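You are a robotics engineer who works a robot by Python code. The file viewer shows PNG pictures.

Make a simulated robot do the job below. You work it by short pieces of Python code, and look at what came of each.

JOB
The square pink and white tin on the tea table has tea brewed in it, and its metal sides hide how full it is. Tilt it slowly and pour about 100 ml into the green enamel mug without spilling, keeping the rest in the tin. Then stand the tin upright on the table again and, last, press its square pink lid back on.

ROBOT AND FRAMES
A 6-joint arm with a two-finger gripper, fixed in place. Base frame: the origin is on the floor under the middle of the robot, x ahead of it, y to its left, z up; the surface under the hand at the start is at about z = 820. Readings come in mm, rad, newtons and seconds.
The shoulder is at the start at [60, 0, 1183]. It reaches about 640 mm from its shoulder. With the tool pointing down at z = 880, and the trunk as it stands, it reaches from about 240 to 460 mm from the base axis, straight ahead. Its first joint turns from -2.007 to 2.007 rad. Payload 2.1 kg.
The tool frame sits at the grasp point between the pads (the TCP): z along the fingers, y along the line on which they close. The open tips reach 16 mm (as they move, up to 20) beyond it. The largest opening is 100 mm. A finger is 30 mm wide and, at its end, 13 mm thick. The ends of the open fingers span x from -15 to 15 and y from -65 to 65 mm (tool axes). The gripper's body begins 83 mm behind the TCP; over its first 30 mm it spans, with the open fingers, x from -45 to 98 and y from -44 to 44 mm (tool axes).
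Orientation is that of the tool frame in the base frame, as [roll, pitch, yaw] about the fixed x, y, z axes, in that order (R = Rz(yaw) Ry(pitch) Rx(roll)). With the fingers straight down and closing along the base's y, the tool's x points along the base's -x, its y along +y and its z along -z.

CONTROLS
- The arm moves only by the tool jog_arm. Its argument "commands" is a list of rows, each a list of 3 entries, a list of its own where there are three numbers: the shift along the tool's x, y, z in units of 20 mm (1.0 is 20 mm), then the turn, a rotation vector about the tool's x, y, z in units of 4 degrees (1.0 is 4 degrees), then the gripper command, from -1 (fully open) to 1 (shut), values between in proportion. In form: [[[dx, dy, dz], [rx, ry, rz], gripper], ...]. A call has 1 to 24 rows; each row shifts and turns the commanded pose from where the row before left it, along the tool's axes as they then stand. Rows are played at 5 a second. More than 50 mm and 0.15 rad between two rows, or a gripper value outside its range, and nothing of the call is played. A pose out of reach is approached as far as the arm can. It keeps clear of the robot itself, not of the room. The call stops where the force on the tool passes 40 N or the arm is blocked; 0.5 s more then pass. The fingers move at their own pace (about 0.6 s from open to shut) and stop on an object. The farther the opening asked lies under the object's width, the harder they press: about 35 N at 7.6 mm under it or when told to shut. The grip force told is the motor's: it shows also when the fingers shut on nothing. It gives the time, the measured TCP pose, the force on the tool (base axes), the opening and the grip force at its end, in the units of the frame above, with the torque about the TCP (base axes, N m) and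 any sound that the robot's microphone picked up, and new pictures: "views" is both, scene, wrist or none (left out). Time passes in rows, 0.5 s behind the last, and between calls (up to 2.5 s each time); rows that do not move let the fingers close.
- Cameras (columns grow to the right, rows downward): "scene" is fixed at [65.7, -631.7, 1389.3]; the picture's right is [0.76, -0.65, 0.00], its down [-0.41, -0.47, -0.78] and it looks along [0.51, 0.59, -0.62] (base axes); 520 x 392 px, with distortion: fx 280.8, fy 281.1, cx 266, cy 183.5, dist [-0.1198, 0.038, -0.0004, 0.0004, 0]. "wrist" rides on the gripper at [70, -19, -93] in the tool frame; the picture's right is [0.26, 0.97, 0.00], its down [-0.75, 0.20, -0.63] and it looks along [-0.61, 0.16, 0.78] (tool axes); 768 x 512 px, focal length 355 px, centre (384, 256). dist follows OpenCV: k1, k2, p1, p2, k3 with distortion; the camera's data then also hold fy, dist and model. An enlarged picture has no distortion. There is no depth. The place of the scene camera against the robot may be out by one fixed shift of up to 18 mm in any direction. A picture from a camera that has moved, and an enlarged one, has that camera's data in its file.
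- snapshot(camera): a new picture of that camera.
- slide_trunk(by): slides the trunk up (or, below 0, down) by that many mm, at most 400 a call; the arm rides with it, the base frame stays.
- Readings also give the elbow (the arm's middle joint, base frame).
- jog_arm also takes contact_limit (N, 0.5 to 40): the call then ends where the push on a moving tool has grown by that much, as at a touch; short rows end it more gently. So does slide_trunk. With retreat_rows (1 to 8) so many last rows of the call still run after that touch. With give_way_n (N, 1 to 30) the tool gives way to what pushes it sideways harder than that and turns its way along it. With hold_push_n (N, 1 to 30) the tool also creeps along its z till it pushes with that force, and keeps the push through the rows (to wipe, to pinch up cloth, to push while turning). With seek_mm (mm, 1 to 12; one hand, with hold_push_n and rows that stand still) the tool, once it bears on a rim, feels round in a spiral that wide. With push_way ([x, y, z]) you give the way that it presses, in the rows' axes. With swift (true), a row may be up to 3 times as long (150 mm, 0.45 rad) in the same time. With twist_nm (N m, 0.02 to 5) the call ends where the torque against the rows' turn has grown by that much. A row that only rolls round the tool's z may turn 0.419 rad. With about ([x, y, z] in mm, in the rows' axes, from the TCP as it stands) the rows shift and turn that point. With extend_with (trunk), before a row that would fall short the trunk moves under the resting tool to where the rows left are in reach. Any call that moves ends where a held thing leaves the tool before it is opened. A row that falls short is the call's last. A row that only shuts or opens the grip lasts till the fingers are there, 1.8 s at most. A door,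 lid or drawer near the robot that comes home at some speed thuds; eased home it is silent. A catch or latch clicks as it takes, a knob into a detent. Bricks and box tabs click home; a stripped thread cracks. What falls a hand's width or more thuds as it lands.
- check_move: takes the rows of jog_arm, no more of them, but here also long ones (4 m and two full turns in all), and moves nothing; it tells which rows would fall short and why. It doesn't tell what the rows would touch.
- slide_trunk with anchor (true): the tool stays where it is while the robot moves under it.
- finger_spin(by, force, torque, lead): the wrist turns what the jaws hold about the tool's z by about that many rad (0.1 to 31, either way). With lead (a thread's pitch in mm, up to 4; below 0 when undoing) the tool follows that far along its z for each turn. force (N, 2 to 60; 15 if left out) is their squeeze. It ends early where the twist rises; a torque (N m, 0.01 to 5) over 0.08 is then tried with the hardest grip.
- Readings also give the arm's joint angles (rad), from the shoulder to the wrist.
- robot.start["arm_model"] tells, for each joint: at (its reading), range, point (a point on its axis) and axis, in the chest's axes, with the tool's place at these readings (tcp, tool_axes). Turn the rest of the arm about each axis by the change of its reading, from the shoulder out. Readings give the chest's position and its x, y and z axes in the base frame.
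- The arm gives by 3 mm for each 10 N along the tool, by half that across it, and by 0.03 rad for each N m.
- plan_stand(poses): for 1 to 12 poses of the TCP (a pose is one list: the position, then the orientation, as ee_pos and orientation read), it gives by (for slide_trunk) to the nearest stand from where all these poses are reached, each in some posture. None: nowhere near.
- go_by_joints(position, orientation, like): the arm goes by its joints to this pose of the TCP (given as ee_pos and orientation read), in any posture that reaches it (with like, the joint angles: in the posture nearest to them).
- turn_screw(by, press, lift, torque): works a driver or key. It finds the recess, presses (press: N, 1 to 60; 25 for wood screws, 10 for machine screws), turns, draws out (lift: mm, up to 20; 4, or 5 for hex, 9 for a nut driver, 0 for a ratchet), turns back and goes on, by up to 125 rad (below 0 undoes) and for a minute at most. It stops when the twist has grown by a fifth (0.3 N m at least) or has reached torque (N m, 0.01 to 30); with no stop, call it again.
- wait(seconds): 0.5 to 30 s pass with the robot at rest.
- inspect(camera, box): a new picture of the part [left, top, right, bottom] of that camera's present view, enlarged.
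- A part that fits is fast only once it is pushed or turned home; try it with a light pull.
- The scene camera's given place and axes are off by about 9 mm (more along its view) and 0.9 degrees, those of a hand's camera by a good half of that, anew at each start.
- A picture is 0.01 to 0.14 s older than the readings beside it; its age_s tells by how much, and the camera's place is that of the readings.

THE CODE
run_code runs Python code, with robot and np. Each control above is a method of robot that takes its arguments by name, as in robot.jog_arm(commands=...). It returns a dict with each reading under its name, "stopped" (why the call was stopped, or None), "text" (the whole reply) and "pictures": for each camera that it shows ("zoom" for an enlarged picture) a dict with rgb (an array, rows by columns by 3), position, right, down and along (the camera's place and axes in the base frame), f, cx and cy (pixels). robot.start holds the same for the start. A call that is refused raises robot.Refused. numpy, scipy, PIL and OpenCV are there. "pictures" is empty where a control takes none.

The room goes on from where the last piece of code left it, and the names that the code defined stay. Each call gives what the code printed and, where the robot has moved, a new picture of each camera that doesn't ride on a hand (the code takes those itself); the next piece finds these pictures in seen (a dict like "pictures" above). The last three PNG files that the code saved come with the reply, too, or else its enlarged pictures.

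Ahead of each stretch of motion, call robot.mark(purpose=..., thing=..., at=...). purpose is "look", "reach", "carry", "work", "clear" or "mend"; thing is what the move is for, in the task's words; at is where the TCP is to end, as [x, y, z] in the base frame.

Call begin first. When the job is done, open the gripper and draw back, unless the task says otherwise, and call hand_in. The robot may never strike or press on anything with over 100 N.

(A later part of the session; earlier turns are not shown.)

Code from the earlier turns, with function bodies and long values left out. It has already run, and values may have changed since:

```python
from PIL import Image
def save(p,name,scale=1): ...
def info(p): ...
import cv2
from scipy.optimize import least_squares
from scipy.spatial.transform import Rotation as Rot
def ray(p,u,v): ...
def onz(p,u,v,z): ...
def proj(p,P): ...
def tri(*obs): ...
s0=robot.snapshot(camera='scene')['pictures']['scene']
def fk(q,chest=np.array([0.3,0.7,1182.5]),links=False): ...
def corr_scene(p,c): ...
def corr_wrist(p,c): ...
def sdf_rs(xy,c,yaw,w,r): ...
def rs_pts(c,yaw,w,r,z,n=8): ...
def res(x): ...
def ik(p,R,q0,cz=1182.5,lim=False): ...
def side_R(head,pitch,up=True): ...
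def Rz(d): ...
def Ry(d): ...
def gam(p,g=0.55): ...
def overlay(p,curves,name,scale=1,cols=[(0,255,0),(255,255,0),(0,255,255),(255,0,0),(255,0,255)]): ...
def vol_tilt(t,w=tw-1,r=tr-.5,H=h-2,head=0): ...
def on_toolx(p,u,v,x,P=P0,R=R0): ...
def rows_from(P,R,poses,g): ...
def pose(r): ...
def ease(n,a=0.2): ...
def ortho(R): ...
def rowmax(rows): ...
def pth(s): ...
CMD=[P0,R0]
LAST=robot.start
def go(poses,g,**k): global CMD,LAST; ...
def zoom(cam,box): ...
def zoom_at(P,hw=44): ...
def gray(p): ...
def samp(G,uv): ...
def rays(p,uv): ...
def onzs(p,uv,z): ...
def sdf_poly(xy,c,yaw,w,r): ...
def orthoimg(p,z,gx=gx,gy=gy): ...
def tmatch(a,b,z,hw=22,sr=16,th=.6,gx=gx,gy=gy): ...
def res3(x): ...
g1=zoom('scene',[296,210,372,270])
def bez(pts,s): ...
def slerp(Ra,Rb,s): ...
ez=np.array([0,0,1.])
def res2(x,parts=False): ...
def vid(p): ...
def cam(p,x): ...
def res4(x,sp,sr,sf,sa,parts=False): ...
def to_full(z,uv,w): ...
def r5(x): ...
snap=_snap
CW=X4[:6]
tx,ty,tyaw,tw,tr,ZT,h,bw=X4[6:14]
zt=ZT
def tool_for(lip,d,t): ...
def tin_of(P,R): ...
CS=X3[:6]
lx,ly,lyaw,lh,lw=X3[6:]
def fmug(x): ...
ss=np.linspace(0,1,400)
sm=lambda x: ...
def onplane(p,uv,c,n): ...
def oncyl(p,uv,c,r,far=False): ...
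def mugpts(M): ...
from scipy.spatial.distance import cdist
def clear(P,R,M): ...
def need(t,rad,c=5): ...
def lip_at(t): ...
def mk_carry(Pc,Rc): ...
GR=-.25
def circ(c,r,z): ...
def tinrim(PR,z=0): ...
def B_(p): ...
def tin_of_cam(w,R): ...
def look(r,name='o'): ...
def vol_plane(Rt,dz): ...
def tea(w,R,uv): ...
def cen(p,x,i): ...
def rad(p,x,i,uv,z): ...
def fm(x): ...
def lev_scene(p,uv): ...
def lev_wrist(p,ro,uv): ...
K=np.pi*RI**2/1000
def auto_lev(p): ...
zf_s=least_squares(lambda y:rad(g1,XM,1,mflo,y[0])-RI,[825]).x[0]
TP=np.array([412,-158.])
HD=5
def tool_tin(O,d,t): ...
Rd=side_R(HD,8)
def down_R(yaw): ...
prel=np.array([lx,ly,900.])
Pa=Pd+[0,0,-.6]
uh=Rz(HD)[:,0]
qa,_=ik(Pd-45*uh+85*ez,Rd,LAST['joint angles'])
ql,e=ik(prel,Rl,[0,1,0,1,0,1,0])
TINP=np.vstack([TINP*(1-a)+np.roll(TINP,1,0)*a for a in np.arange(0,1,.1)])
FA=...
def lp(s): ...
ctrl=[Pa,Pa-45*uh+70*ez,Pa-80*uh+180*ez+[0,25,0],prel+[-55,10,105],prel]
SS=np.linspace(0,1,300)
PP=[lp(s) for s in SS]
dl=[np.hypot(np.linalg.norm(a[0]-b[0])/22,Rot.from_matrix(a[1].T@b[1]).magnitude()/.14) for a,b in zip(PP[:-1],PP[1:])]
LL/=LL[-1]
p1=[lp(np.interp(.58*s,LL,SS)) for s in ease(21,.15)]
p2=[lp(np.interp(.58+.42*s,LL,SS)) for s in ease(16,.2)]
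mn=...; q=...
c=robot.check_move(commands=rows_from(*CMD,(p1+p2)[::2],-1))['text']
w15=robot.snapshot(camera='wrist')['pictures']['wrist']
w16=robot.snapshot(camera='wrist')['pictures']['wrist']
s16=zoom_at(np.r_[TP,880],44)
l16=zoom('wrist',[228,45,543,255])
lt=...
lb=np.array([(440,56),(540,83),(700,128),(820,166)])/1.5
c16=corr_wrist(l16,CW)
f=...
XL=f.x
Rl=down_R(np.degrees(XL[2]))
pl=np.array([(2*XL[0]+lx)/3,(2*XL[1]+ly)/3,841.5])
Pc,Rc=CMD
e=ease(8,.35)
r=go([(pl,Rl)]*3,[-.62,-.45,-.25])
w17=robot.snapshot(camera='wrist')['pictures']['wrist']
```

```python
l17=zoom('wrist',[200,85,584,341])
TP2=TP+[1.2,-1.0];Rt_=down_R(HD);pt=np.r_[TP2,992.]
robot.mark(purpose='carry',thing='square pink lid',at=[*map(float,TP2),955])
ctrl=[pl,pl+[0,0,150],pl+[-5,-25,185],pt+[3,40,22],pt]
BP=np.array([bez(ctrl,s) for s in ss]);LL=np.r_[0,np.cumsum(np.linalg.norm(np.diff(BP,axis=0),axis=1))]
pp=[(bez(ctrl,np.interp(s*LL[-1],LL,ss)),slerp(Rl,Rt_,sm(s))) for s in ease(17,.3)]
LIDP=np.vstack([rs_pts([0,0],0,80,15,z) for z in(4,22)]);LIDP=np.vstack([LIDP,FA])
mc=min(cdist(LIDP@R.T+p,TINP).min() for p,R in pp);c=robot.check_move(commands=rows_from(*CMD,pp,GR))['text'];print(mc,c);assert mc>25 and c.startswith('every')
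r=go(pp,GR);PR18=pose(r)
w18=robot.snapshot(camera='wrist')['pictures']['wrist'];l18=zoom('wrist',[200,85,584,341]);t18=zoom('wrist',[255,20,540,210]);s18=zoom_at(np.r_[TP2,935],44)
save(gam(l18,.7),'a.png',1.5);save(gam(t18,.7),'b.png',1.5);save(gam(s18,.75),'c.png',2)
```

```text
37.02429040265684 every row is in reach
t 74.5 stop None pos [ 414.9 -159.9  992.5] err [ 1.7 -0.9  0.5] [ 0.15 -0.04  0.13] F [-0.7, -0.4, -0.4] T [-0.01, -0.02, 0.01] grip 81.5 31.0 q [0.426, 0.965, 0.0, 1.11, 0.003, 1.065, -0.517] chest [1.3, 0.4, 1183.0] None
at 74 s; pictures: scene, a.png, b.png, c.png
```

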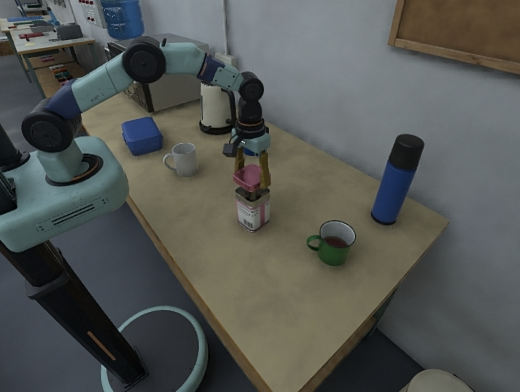

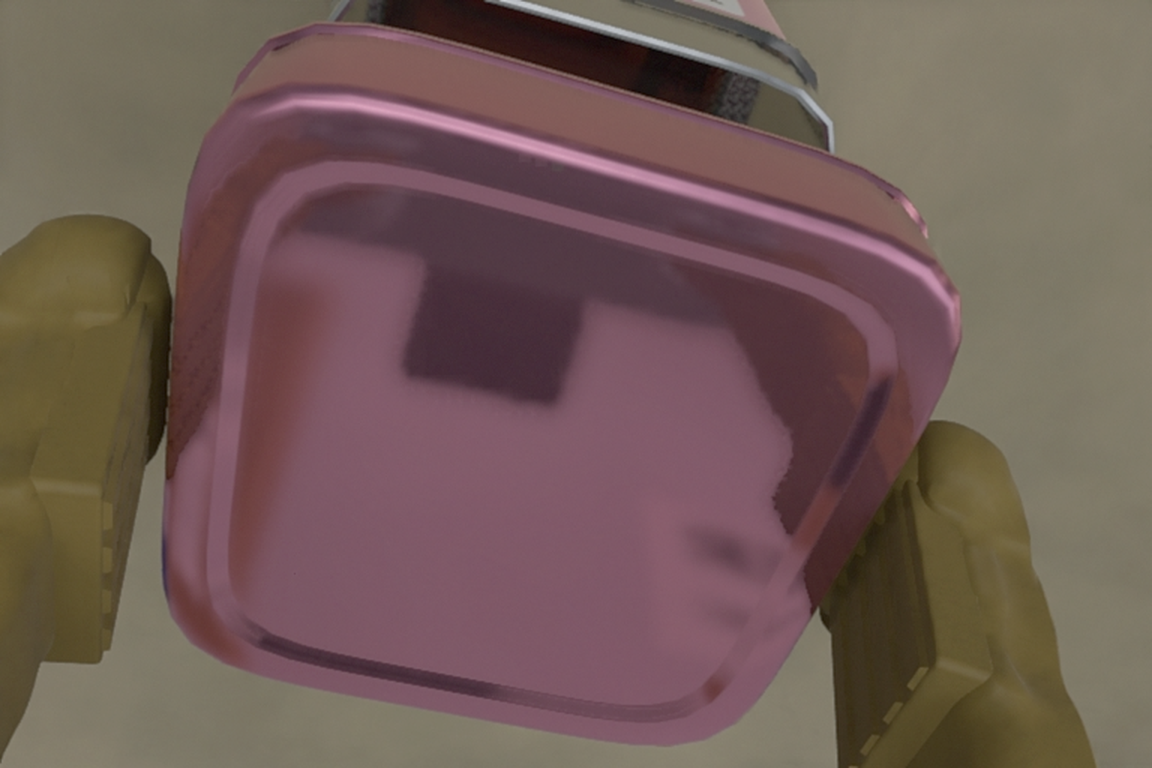

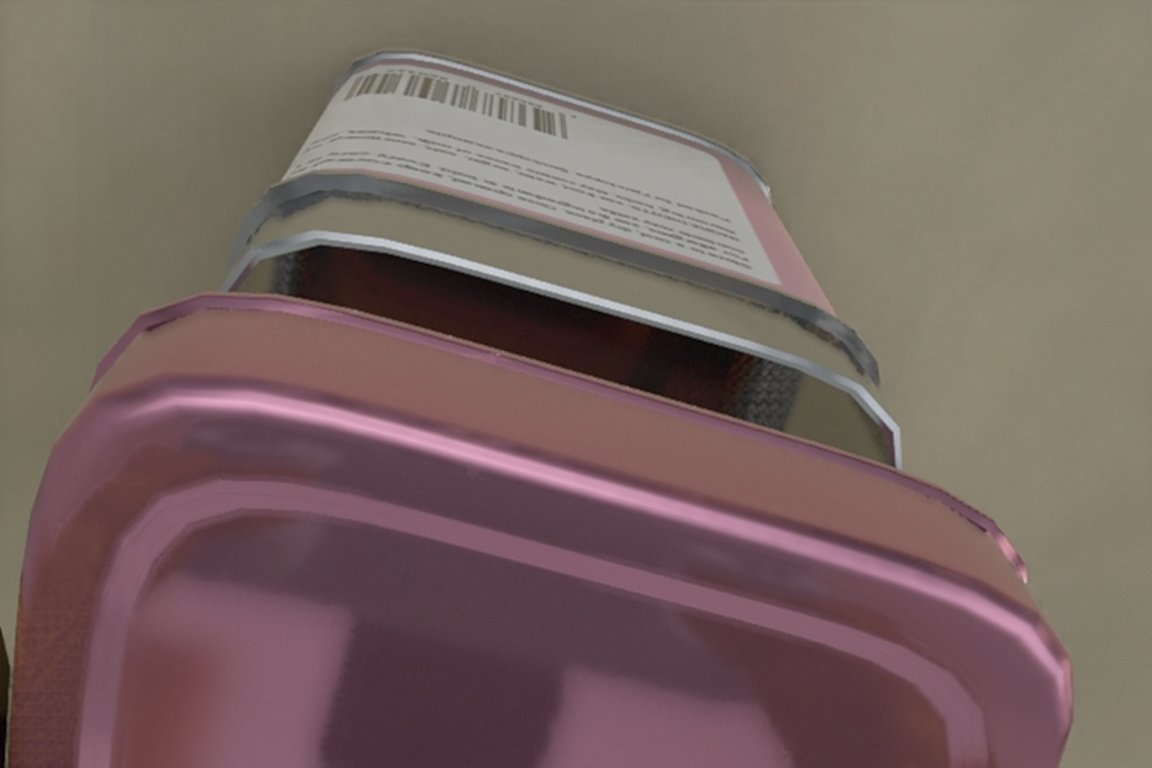

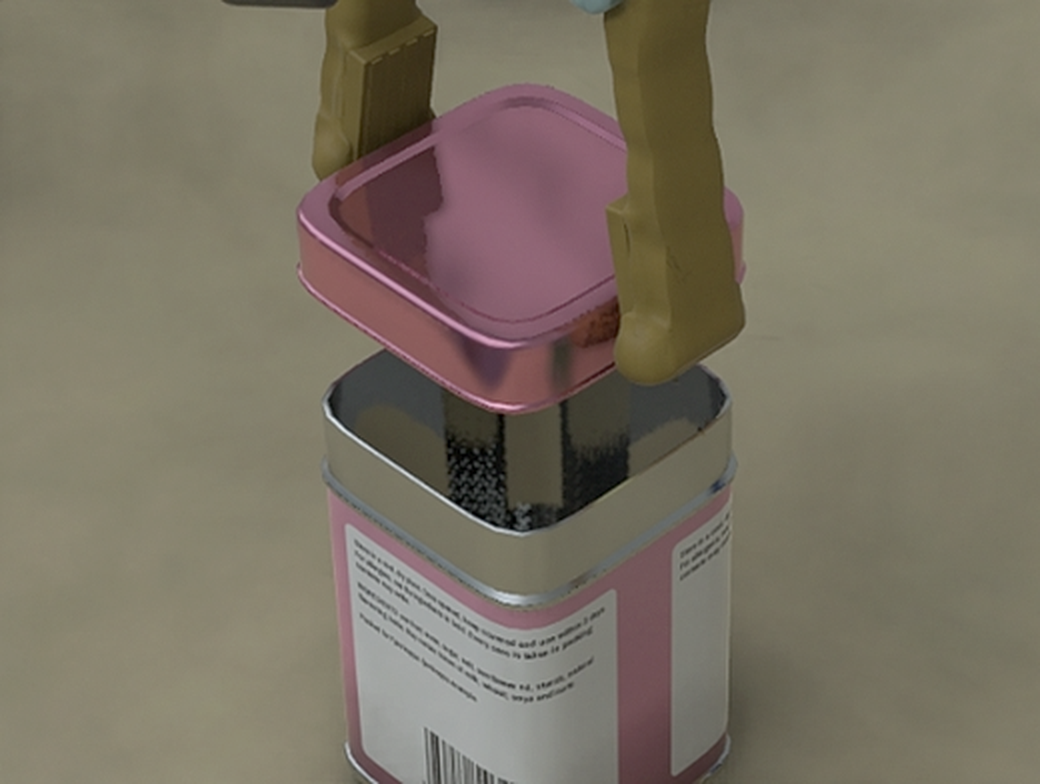

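```python
L_out=np.array([(189,187),(177,270),(167,440),(163,560),(170,612),(205,652),(262,674),(400,701),(520,724),(640,743),(700,741),(755,705),(800,630),(880,505),(925,425),(960,340),(400,92),(560,135),(720,180),(850,218)])/1.5
L_bot=np.array([(390,25),(500,53),(620,87),(740,122),(845,155)])/1.5
L_botc=np.array([(236,80),(270,39),(325,22),(898,186),(924,222)])/1.5
L_ring=np.array([(400,165),(520,196),(650,233),(790,272),(860,305),(897,355),(870,440),(830,510),(722,690),(650,721),(490,697),(380,677),(270,654),(222,622),(208,560),(217,420),(233,280),(262,198),(330,162)])/1.5
T_rim=np.array([(228,284),(250,256),(310,238),(372,241),(500,275),(650,319),(795,361),(855,388),(895,432),(897,464)])/1.5
T_rim=np.r_[T_rim,snap(t18,T_rim[1:9],4)]
T_bot=snap(t18,np.array([(355,68),(385,58),(420,60),(560,100),(710,146),(750,166)])/1.5,3)
T_rs=snap(s16,np.array([(327,228),(340,250),(480,343),(505,354),(535,354),(560,345),(712,247),(729,225),(722,203),(565,107),(540,98),(510,101),(345,196),(327,228)])/2,3,12)
L_bs=snap(s18,np.array([(299,277),(315,298),(470,401),(495,411),(525,411),(550,402),(608,367)])/2,3,12)
L_ts=np.array([(445,112),(490,89),(530,83),(570,95),(608,117),(345,165),(312,188),(297,215),(744,210)])/2
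def onpl(p,uv,O,R,z):
    d=rays(p,uv)@R;o=(np.array(p['position'])-O)@R;return o+d*((z-o[2])/d[:,2])[:,None]
def fit_rel(x,parts=False):
    LO=x[:3];LR=Rot.from_rotvec([x[3],x[4],0]).as_matrix()@Rz(x[5]);TO=x[6:9];TR=Rz(x[9]);W_,r_,Wb,Wr,rr,hl=x[10:16]
    cw=lambda p:corr_wrist(p,CW+np.r_[0,0,0,x[19:22]]);cs=lambda p:corr_scene(p,CS+np.r_[x[16:19],0,0,0])
    o=[sdf_rs(onpl(cw(l18),L_out,LO,LR,hl-1.5),[0,0],0,W_,r_)/.3,sdf_rs(onpl(cw(l18),np.r_[L_bot,L_botc],LO,LR,.8),[0,0],0,Wb,r_)/.25,
       sdf_rs(onpl(cw(l18),L_ring,LO,LR,hl),[0,0],0,Wr,rr)/.3,
       sdf_poly(onpl(cw(t18),T_rim,TO,TR,0),[0,0],0,tw,tr)/.2,sdf_poly(onpl(cw(t18),T_bot,TO,TR,3-h),[0,0],0,tw+2,tr+1)/1,
       sdf_poly(onpl(cs(s16),T_rs,TO,TR,0),[0,0],0,tw,tr)/.4,sdf_poly(onpl(cs(s18),L_bs,LO,LR,1.3),[0,0],0,Wb-.6,r_)/.4,sdf_rs(onpl(cs(s18),L_ts,LO,LR,hl-1),[0,0],0,W_,r_)/.7,
       np.r_[x[16:19]/3,x[19:22]/.004,x[3:5]/.006,(LO[2]-(zt+992-841.5))/1.5,(TO[2]-zt-h)/1.5,(LO[2]-TO[2]-(150.5-h))/1]]
    return o if parts else np.concatenate(o)
f=least_squares(fit_rel,np.r_[TP2,970,0,0,5,TP2,932.5,5,77,15,79,62,11,17,np.zeros(6)],x_scale='jac',loss='soft_l1');XR=f.x
print(XR,np.degrees(XR[3:5]),np.degrees(XR[19:]),[round(float(np.sqrt((o**2).mean())),2) for o in fit_rel(XR,True)]);print('tin-lid',XR[6:9]-XR[:3],XR[9]-XR[5])
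Image.fromarray(np.dstack([gray(gam(l17,.7)),gray(gam(l18,.7)),gray(gam(l18,.7))]).astype(np.uint8)).save('a.png')
```

```text
[ 411.96 -159.24  971.3     0.      0.      4.81  413.63 -157.51  933.51    5.55   75.67   14.59   76.94   64.66   12.4    18.17    1.9     3.65
   -1.67    0.      0.     -0.  ] [0.16 0.13] [ 0.24  0.06 -0.07] [0.91, 0.81, 0.75, 1.17, 0.11, 0.99, 0.39, 0.69, 0.68]
tin-lid [  1.67   1.73 -37.79] 0.7374093018746937
at 74 s; pictures: a.png
```

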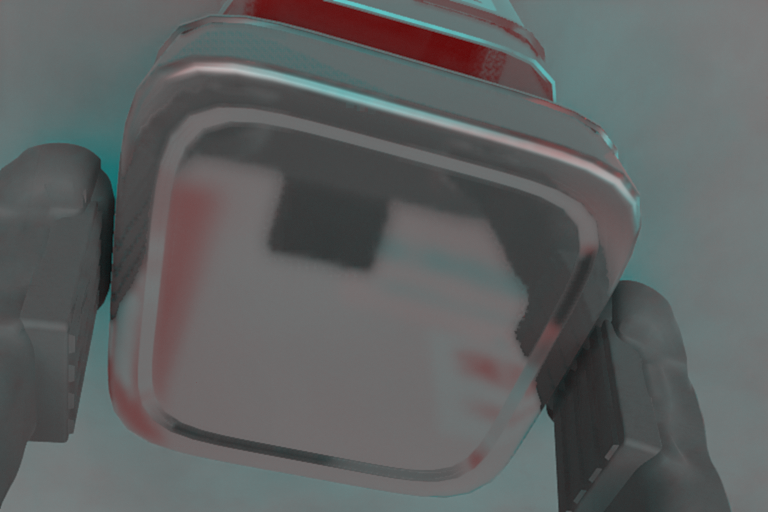

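```python
Pc,Rc=CMD;p19=Pc+[1.67,1.73,-33.8];R19=Rz(.74)@Rc
r=go([(Pc+(p19-Pc)*s,slerp(Rc,R19,s)) for s in ease(6,.35)],GR);PR19=pose(r)
t19=zoom('wrist',[255,20,540,210]);s19=zoom_at(np.r_[TP2,935],44)
save(gam(t19,.7),'b.png',1.5);save(gam(s19,.75),'c.png',2)
cs_=corr_scene(s19,CS+np.r_[XR[16:19],0,0,0])
overlay(gam(cs_,.75),[rs_pts(XR[6:8],np.radians(XR[9]),XR[12]-.6,XR[11],XR[8]+4+1.3,4),rs_pts(XR[6:8],np.radians(XR[9]),XR[10],XR[11],XR[8]+4+XR[15]-1)],'o2.png',2)
```

```text
t 76.0 stop None pos [ 415.9 -160.   957. ] err [ 1.03 -2.73 -1.2 ] [0.2  0.02 0.31] F [0.0, -0.3, 0.0] T [0.01, 0.01, -0.01] grip 81.5 31.3 q [0.422, 1.058, 0.0, 1.1, 0.003, 0.984, -0.531] chest [1.3, 0.4, 1183.0] None
at 76 s; pictures: scene, b.png, c.png, o2.png
```

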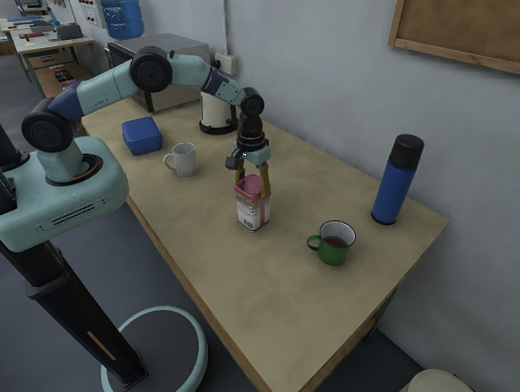

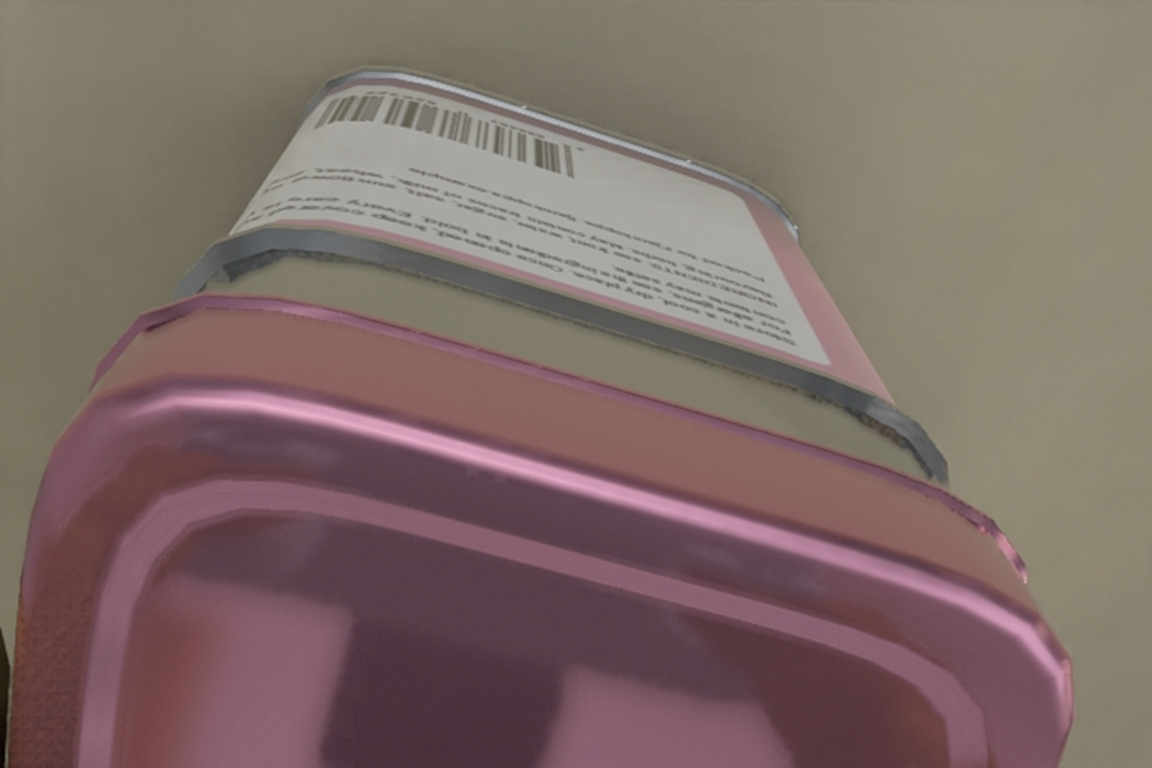

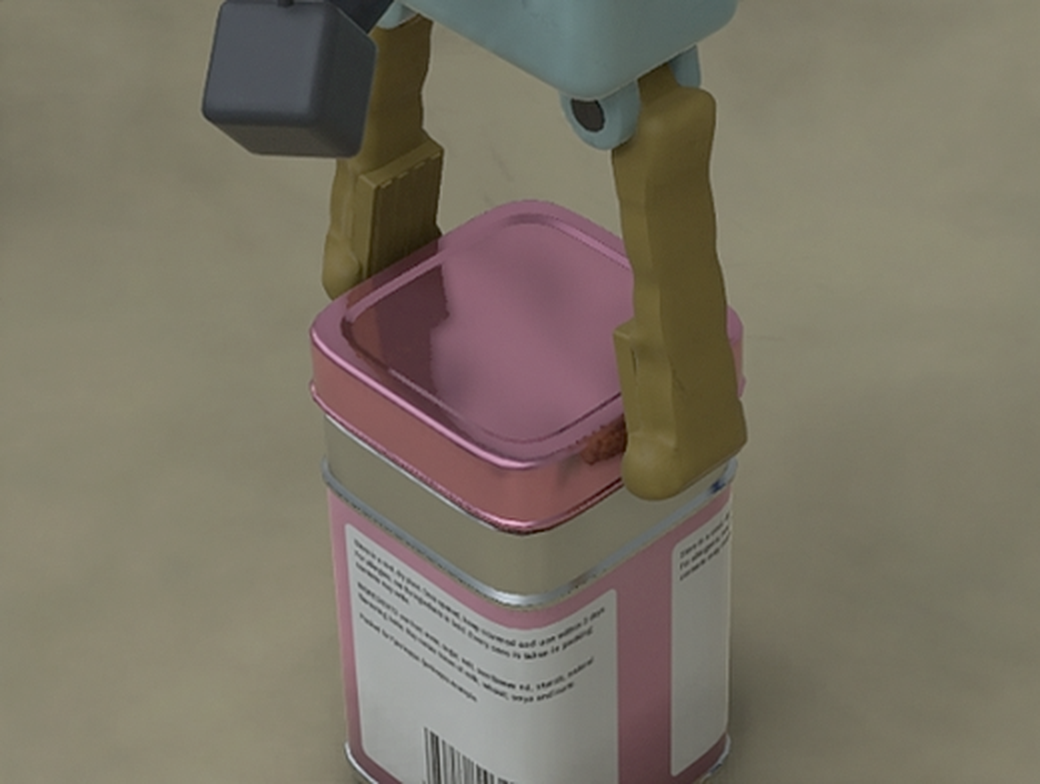

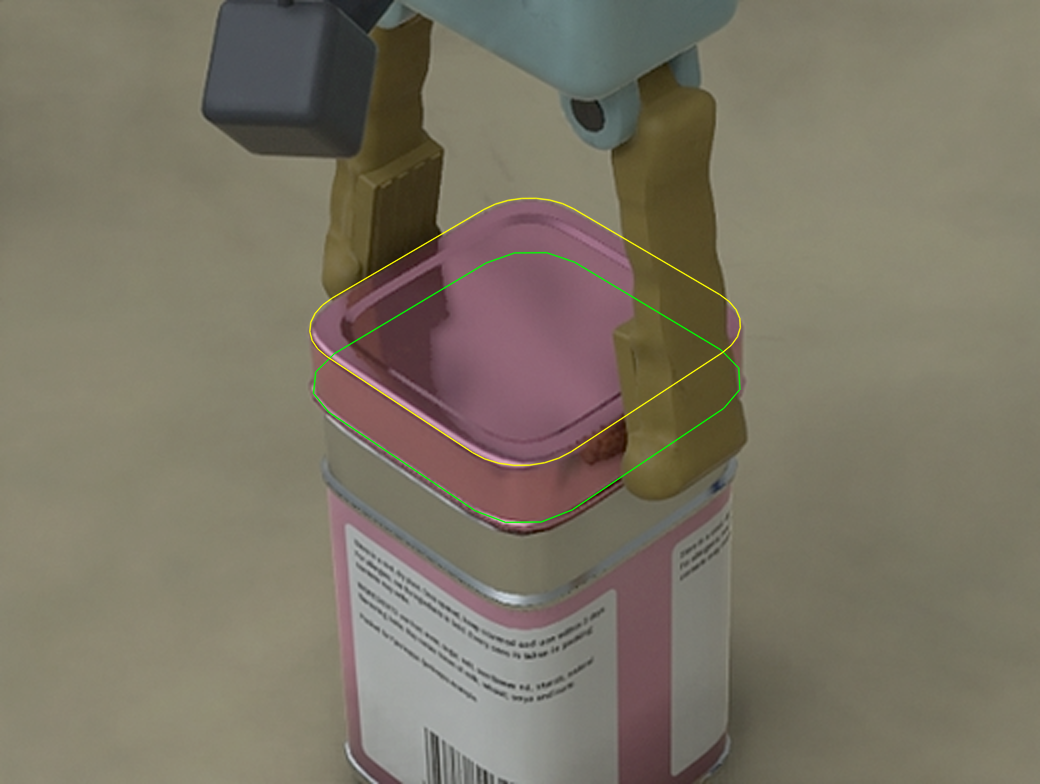

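```python
B18=np.array([(272,187),(312,173),(365,174),(500,210),(650,252),(790,293),(840,320),(876,362)])/1.5
B19=np.array([(220,240),(268,225),(330,228),(500,274),(650,318),(830,372),(898,403),(945,462)])/1.5
cw_=lambda p:corr_wrist(p,CW+np.r_[0,0,0,XR[19:22]]);csf=lambda p:corr_scene(p,CS+np.r_[XR[16:19],0,0,0])
TO,TR=XR[6:9],Rz(XR[9])
Bs=snap(s16,np.array([(335,310),(480,406),(510,419),(540,419),(570,407),(715,310)])/2,3,12)
fb=least_squares(lambda y:np.r_[sdf_poly(onpl(cw_(t18),B18,TO,TR,y[0]),[0,0],0,y[1],tr+1),sdf_poly(onpl(csf(s16),Bs,TO,TR,y[0]+.5),[0,0],0,y[1]-.4,tr+1)],[-18,75]).x;print('bead',fb)
Lb19=snap(s19,np.array([(313,395),(328,415),(478,517),(502,526),(530,527),(556,519),(615,482)])/2,3,12)
def fr(y):
    c=cw_(t18);Ry_=Rz(y[3]);c['position']=XR[:3]+y[:3]+Ry_@(c['position']-XR[:3])
    for k in('right','down','along'):c[k]=Ry_@c[k]
    return np.r_[sdf_poly(onpl(c,B19,TO,TR,fb[0]),[0,0],0,fb[1],tr+1)*2,sdf_poly(onpl(csf(s19),Lb19,XR[:3]+y[:3],Rz(XR[5]+y[3]),1.3),[0,0],0,XR[12]-.6,XR[11])]
y=least_squares(fr,[1.7,1.7,-34,.7]).x;off=TO-XR[:3]-y[:3];dy=XR[9]-XR[5]-y[3];print('left',off,dy);assert np.abs(off[:2]).max()<1.2
Pc,Rc=CMD;Pp=Pc+[off[0],off[1],0];Rp=Rz(dy*.7)@Rc
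robot.mark(purpose='work',thing='press the square pink lid onto the tin',at=[float(Pp[0]),float(Pp[1]),937])
r=go([(Pp-z*ez,Rp) for z in [1,2.5,4,5.5,7.5,9.5,11.5,13.5,15.5,17.5,19,20.5,22,23.5,25,26.5,28]],GR,contact_limit=25);print(r['text'])
t20=zoom('wrist',[200,20,584,341]);s20=zoom_at(np.r_[TP2,935],44)
save(gam(t20,.7),'b.png',1.5);save(gam(s20,.75),'c.png',2)
```

```text
bead [-17.13  76.66]
left [-0.14 -0.64 -2.13] 0.6747699461441531
t 79.6 stop None pos [ 415.5 -159.   939.4] err [ 0.77 -1.09  9.2 ] [ 0.07 -0.28  0.47] F [-0.8, 0.0, 19.8] T [0.07, 0.12, 0.01] grip 81.5 31.2 q [0.422, 1.119, 0.0, 1.079, 0.003, 0.942, -0.541] chest [-2.2, 1.7, 1183.5] None
t: 79.6
ee_pos: [415.5, -159.0, 939.4]
orientation: [3.141, 0.005, -3.025]
contact_force: [-0.8, 0.0, 19.8]
torque: [0.07, 0.12, 0.01]
grip_width: 81.5
gripper_force: 31.2
joint angles: [0.422, 1.119, 0.0, 1.079, 0.003, 0.942, -0.541]
elbow: [247.7, -84.7, 1251.8]
joints allow a turn about the tool's z of: [3.491, -2.443]
trunk travel left (down, up): [-818.0, 172.0]
chest position: [-2.2, 1.7, 1183.5]
chest axes: [[1.0, 0.0002, 0.0023], [-0.0002, 1.0, -0.0015], [-0.0023, 0.0015, 1.0]]
heard: snap
at 80 s; pictures: scene, b.png, c.png
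```

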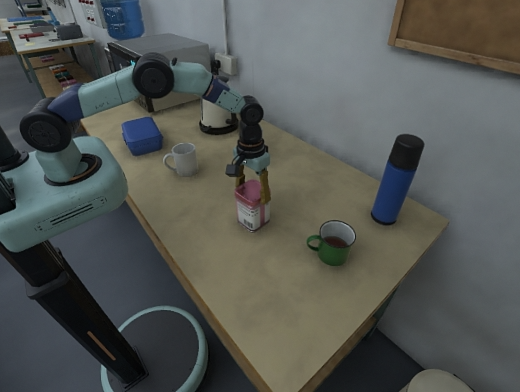

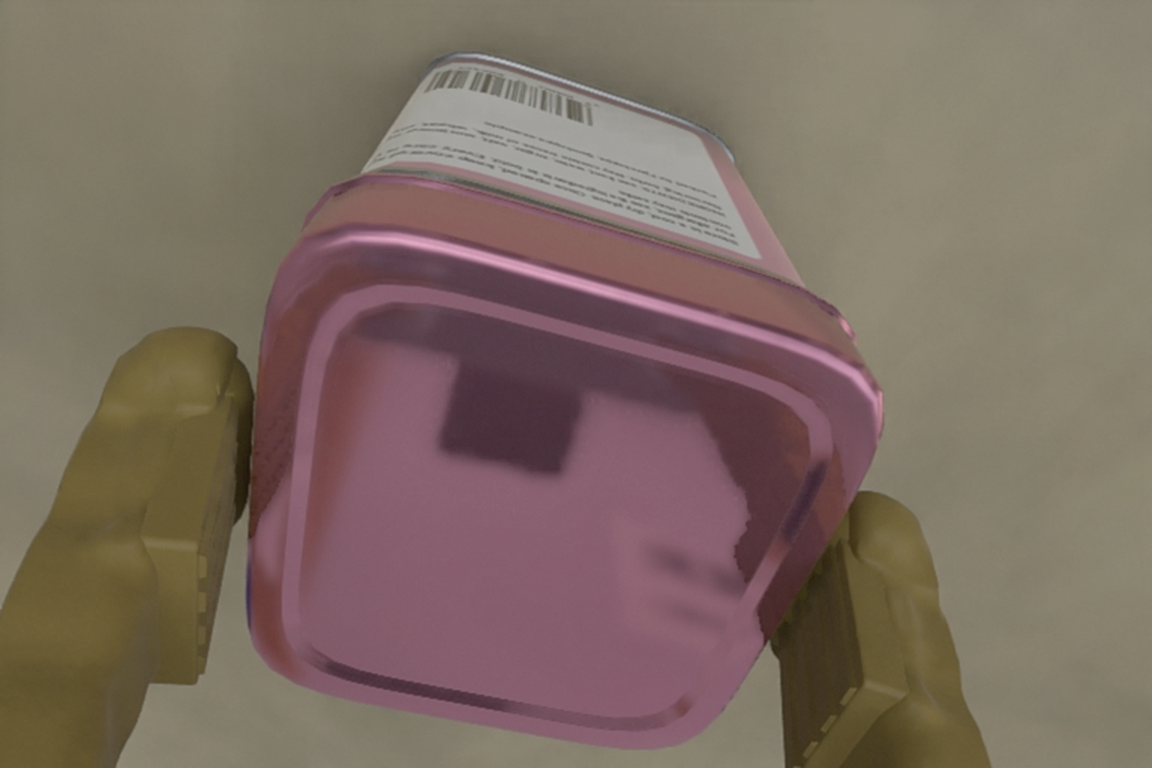

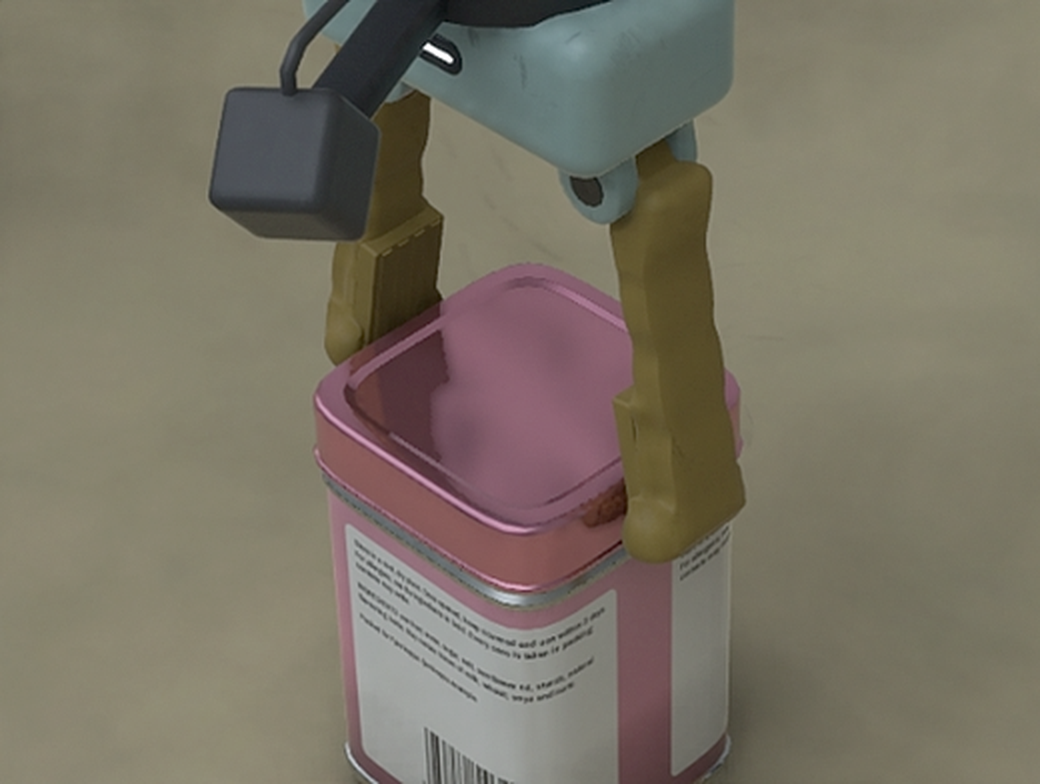

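```python
def lid_z(s):
    uv=snap(s,np.array([(330,478),(478,578),(502,588),(530,589),(556,581),(615,543)])/2,4,8)
    return least_squares(lambda y:sdf_poly(onpl(csf(s),uv,TO,TR,y[0]+1.3),[0,0],0,XR[12]-.6,XR[11]),[-15],loss='soft_l1').x[0]
def shift(a,b,box):
    x0,y0,x1,y1=[v//2 for v in box];A=gray(a)[y0:y1,x0:x1].astype(np.float32);B=gray(b)[y0:y1,x0:x1].astype(np.float32)
    return cv2.findTransformECC(A,B,np.eye(2,3,dtype=np.float32),cv2.MOTION_TRANSLATION)[1][:,2]
LB=(430,490,580,585);TB=(360,620,620,760)
print('lid edge under rim',lid_z(s20))
r=go([(Pp-z*ez,Rp) for z in(30,32)],GR);s21=zoom_at(np.r_[TP2,935],44);print('heard' in r['text'],'lid',shift(s20,s21,LB),'tin',shift(s20,s21,TB))
r=go([(np.r_[Pp[:2],z],Rp) for z in(931,936,939,941,942.5,942.5,942.5,942.5)],GR);print(r['text'])
s22=zoom_at(np.r_[TP2,935],44);print('lid',shift(s20,s22,LB),'tin',shift(s20,s22,TB));save(gam(s22,.75),'c.png',2)
```

```text
lid edge under rim -14.525493085167064
t 80.3 stop None pos [ 414.6 -158.1  938.8] err [-0.13 -0.19 12.6 ] [-0.23 -0.83  0.41] F [2.0, 1.0, 29.2] T [0.03, 0.0, -0.04] grip 81.5 31.8 q [0.422, 1.117, 0.0, 1.089, 0.005, 0.923, -0.541] chest [-3.5, 2.4, 1183.2] None
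False lid [-0.08  0.06] tin [-0.04  0.01]
t 81.9 stop None pos [ 417.1 -159.3  941.6] err [ 2.37 -1.39 -0.9 ] [0.2  0.08 0.35] F [0.0, -0.1, -3.9] T [-0.01, 0.02, -0.03] grip 81.5 32.2 q [0.422, 1.101, 0.0, 1.093, 0.003, 0.948, -0.539] chest [0.9, -0.7, 1183.2] None
t: 81.9
ee_pos: [417.1, -159.3, 941.6]
orientation: [3.138, -0.001, -3.027]
contact_force: [0.0, -0.1, -3.9]
mean force: [-0.04, -0.09, -4.03]
torque: [-0.01, 0.02, -0.03]
grip_width: 81.5
gripper_force: 32.2
joint angles: [0.422, 1.101, 0.0, 1.093, 0.003, 0.948, -0.539]
elbow: [250.2, -85.4, 1255.1]
joints allow a turn about the tool's z of: [3.491, -2.443]
trunk travel left (down, up): [-818.0, 172.0]
chest position: [0.9, -0.7, 1183.2]
chest axes: [[1.0, -0.0001, -0.0006], [0.0001, 1.0, 0.0001], [0.0006, -0.0001, 1.0]]
lid [ 7.52 10.2 ] tin [2.54 0.18]
at 82 s; pictures: scene, c.png
```

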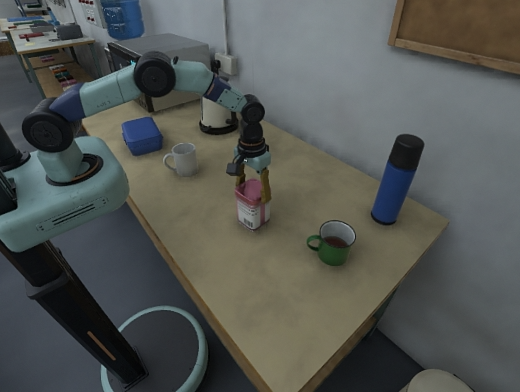

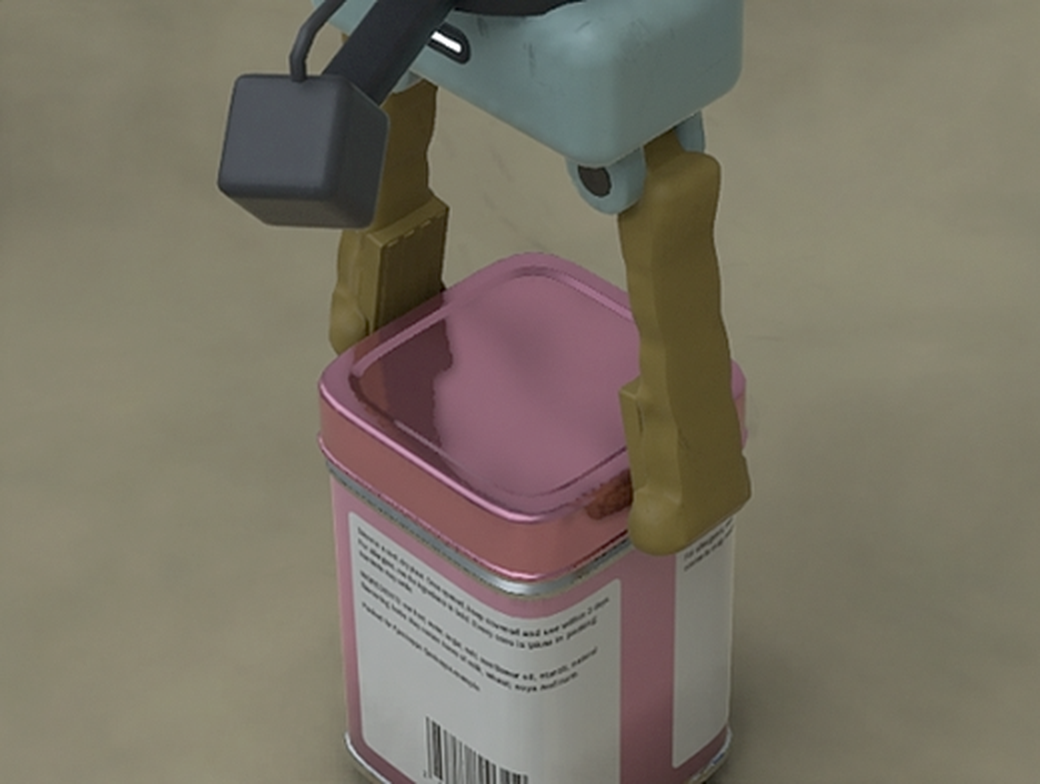

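```python
r=go([(np.r_[Pp[:2],z],Rp) for z in(940.5,938.7,937.5)],GR);assert r['contact_force'][2]>-1
pe=np.array([Pp[0]-25,Pp[1]+15,1060.])
robot.mark(purpose='clear',thing='square pink lid',at=pe.tolist())
p0=np.r_[Pp[:2],938.5]
r=go([(p0,Rp)]*2,[-.7,-1]);assert r['grip_width']>97
r=go([(bez([p0,p0+70*ez,pe],s),Rp) for s in ease(9,.35)],-1)
s23=zoom_at(np.r_[TP2,885],44);save(gam(s23,.75),'a.png',2)
g23=zoom('scene',[296,210,372,270]);print('mug',(auto_lev(g23)-zf_s)*K,shift(g1,g23,(140,300,330,540)))
save(gam(zoom('scene',[220,165,390,293]),.75),'b.png',2)
sF=robot.snapshot(camera='scene')['pictures']['scene']
Image.fromarray(np.hstack([np.asarray(s0['rgb'])[60:290,100:440],np.asarray(sF['rgb'])[60:290,100:440]]).astype(np.uint8)).resize((1360,460),Image.LANCZOS).save('c.png')
```

```text
t 82.8 stop None pos [ 415.4 -159.3  938.9] err [ 0.67 -1.39  1.4 ] [-0.01 -0.23  0.53] F [-0.7, 1.3, 2.7] T [-0.07, -0.09, 0.04] grip 81.5 31.6 q [0.422, 1.11, 0.0, 1.096, 0.003, 0.934, -0.541] chest [0.5, 0.3, 1182.8] None
t 83.7 stop None pos [ 415.5 -159.3  938.9] err [ 0.77 -1.39  0.4 ] [-0.01 -0.23  0.53] F [-0.3, 0.3, 0.1] T [0.01, 0.01, -0.01] grip 99.5 0.0 q [0.421, 1.105, 0.0, 1.103, 0.003, 0.93, -0.539] chest [0.9, -0.2, 1182.7] None
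t 86.0 stop None pos [ 390.1 -144.7 1059.1] err [ 0.37 -1.79 -0.9 ] [-0.01 -0.23  0.53] F [-0.3, 0.9, 1.0] T [0.03, -0.01, 0.02] grip 99.5 0.0 q [0.414, 0.691, 0.0, 1.288, 0.002, 1.157, -0.531] chest [0.9, -0.2, 1182.7] None
mug 106.76328920683132 [-0.05  0.03]
at 86 s; pictures: scene, a.png, b.png, c.png
```

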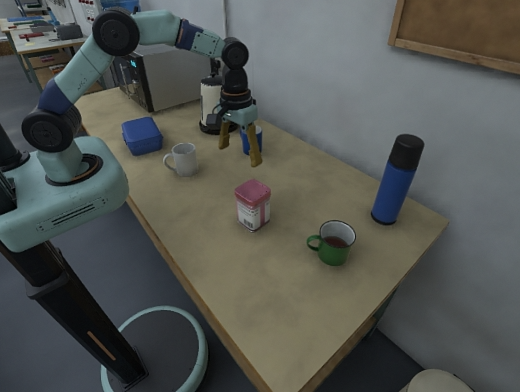

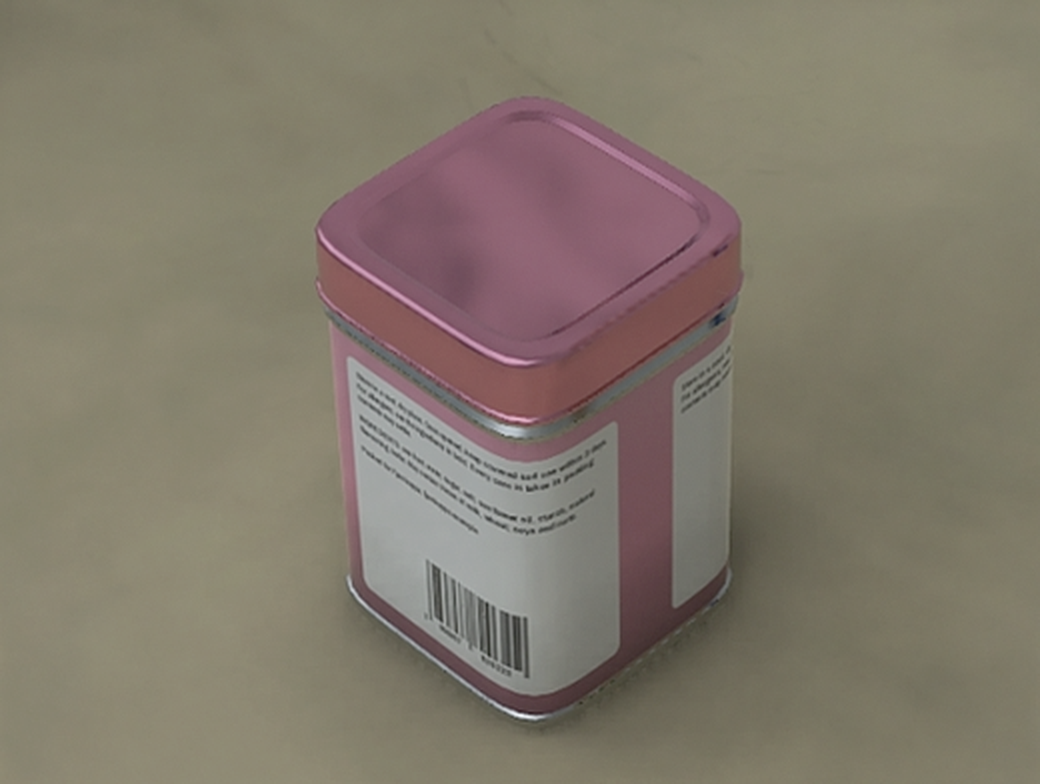

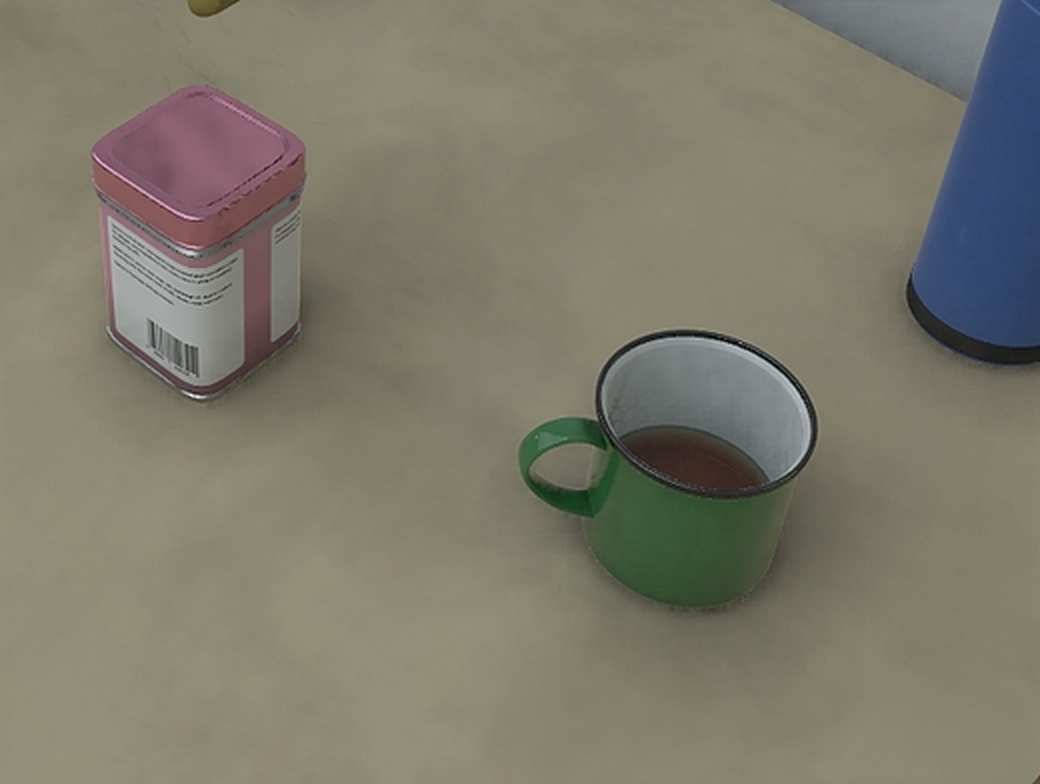

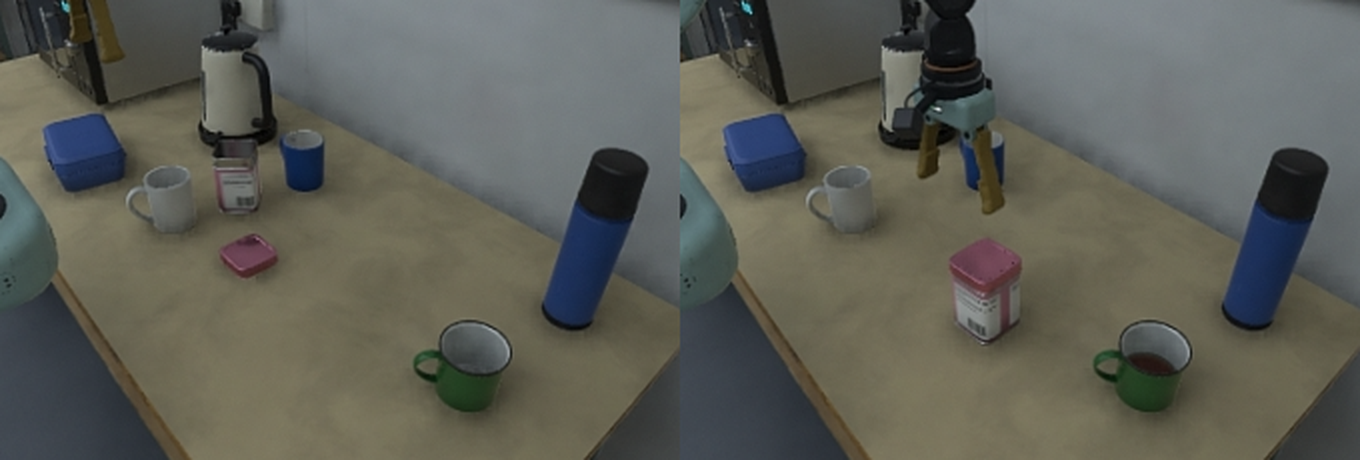

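Request:
hand_in()

```text
Handed in.
```

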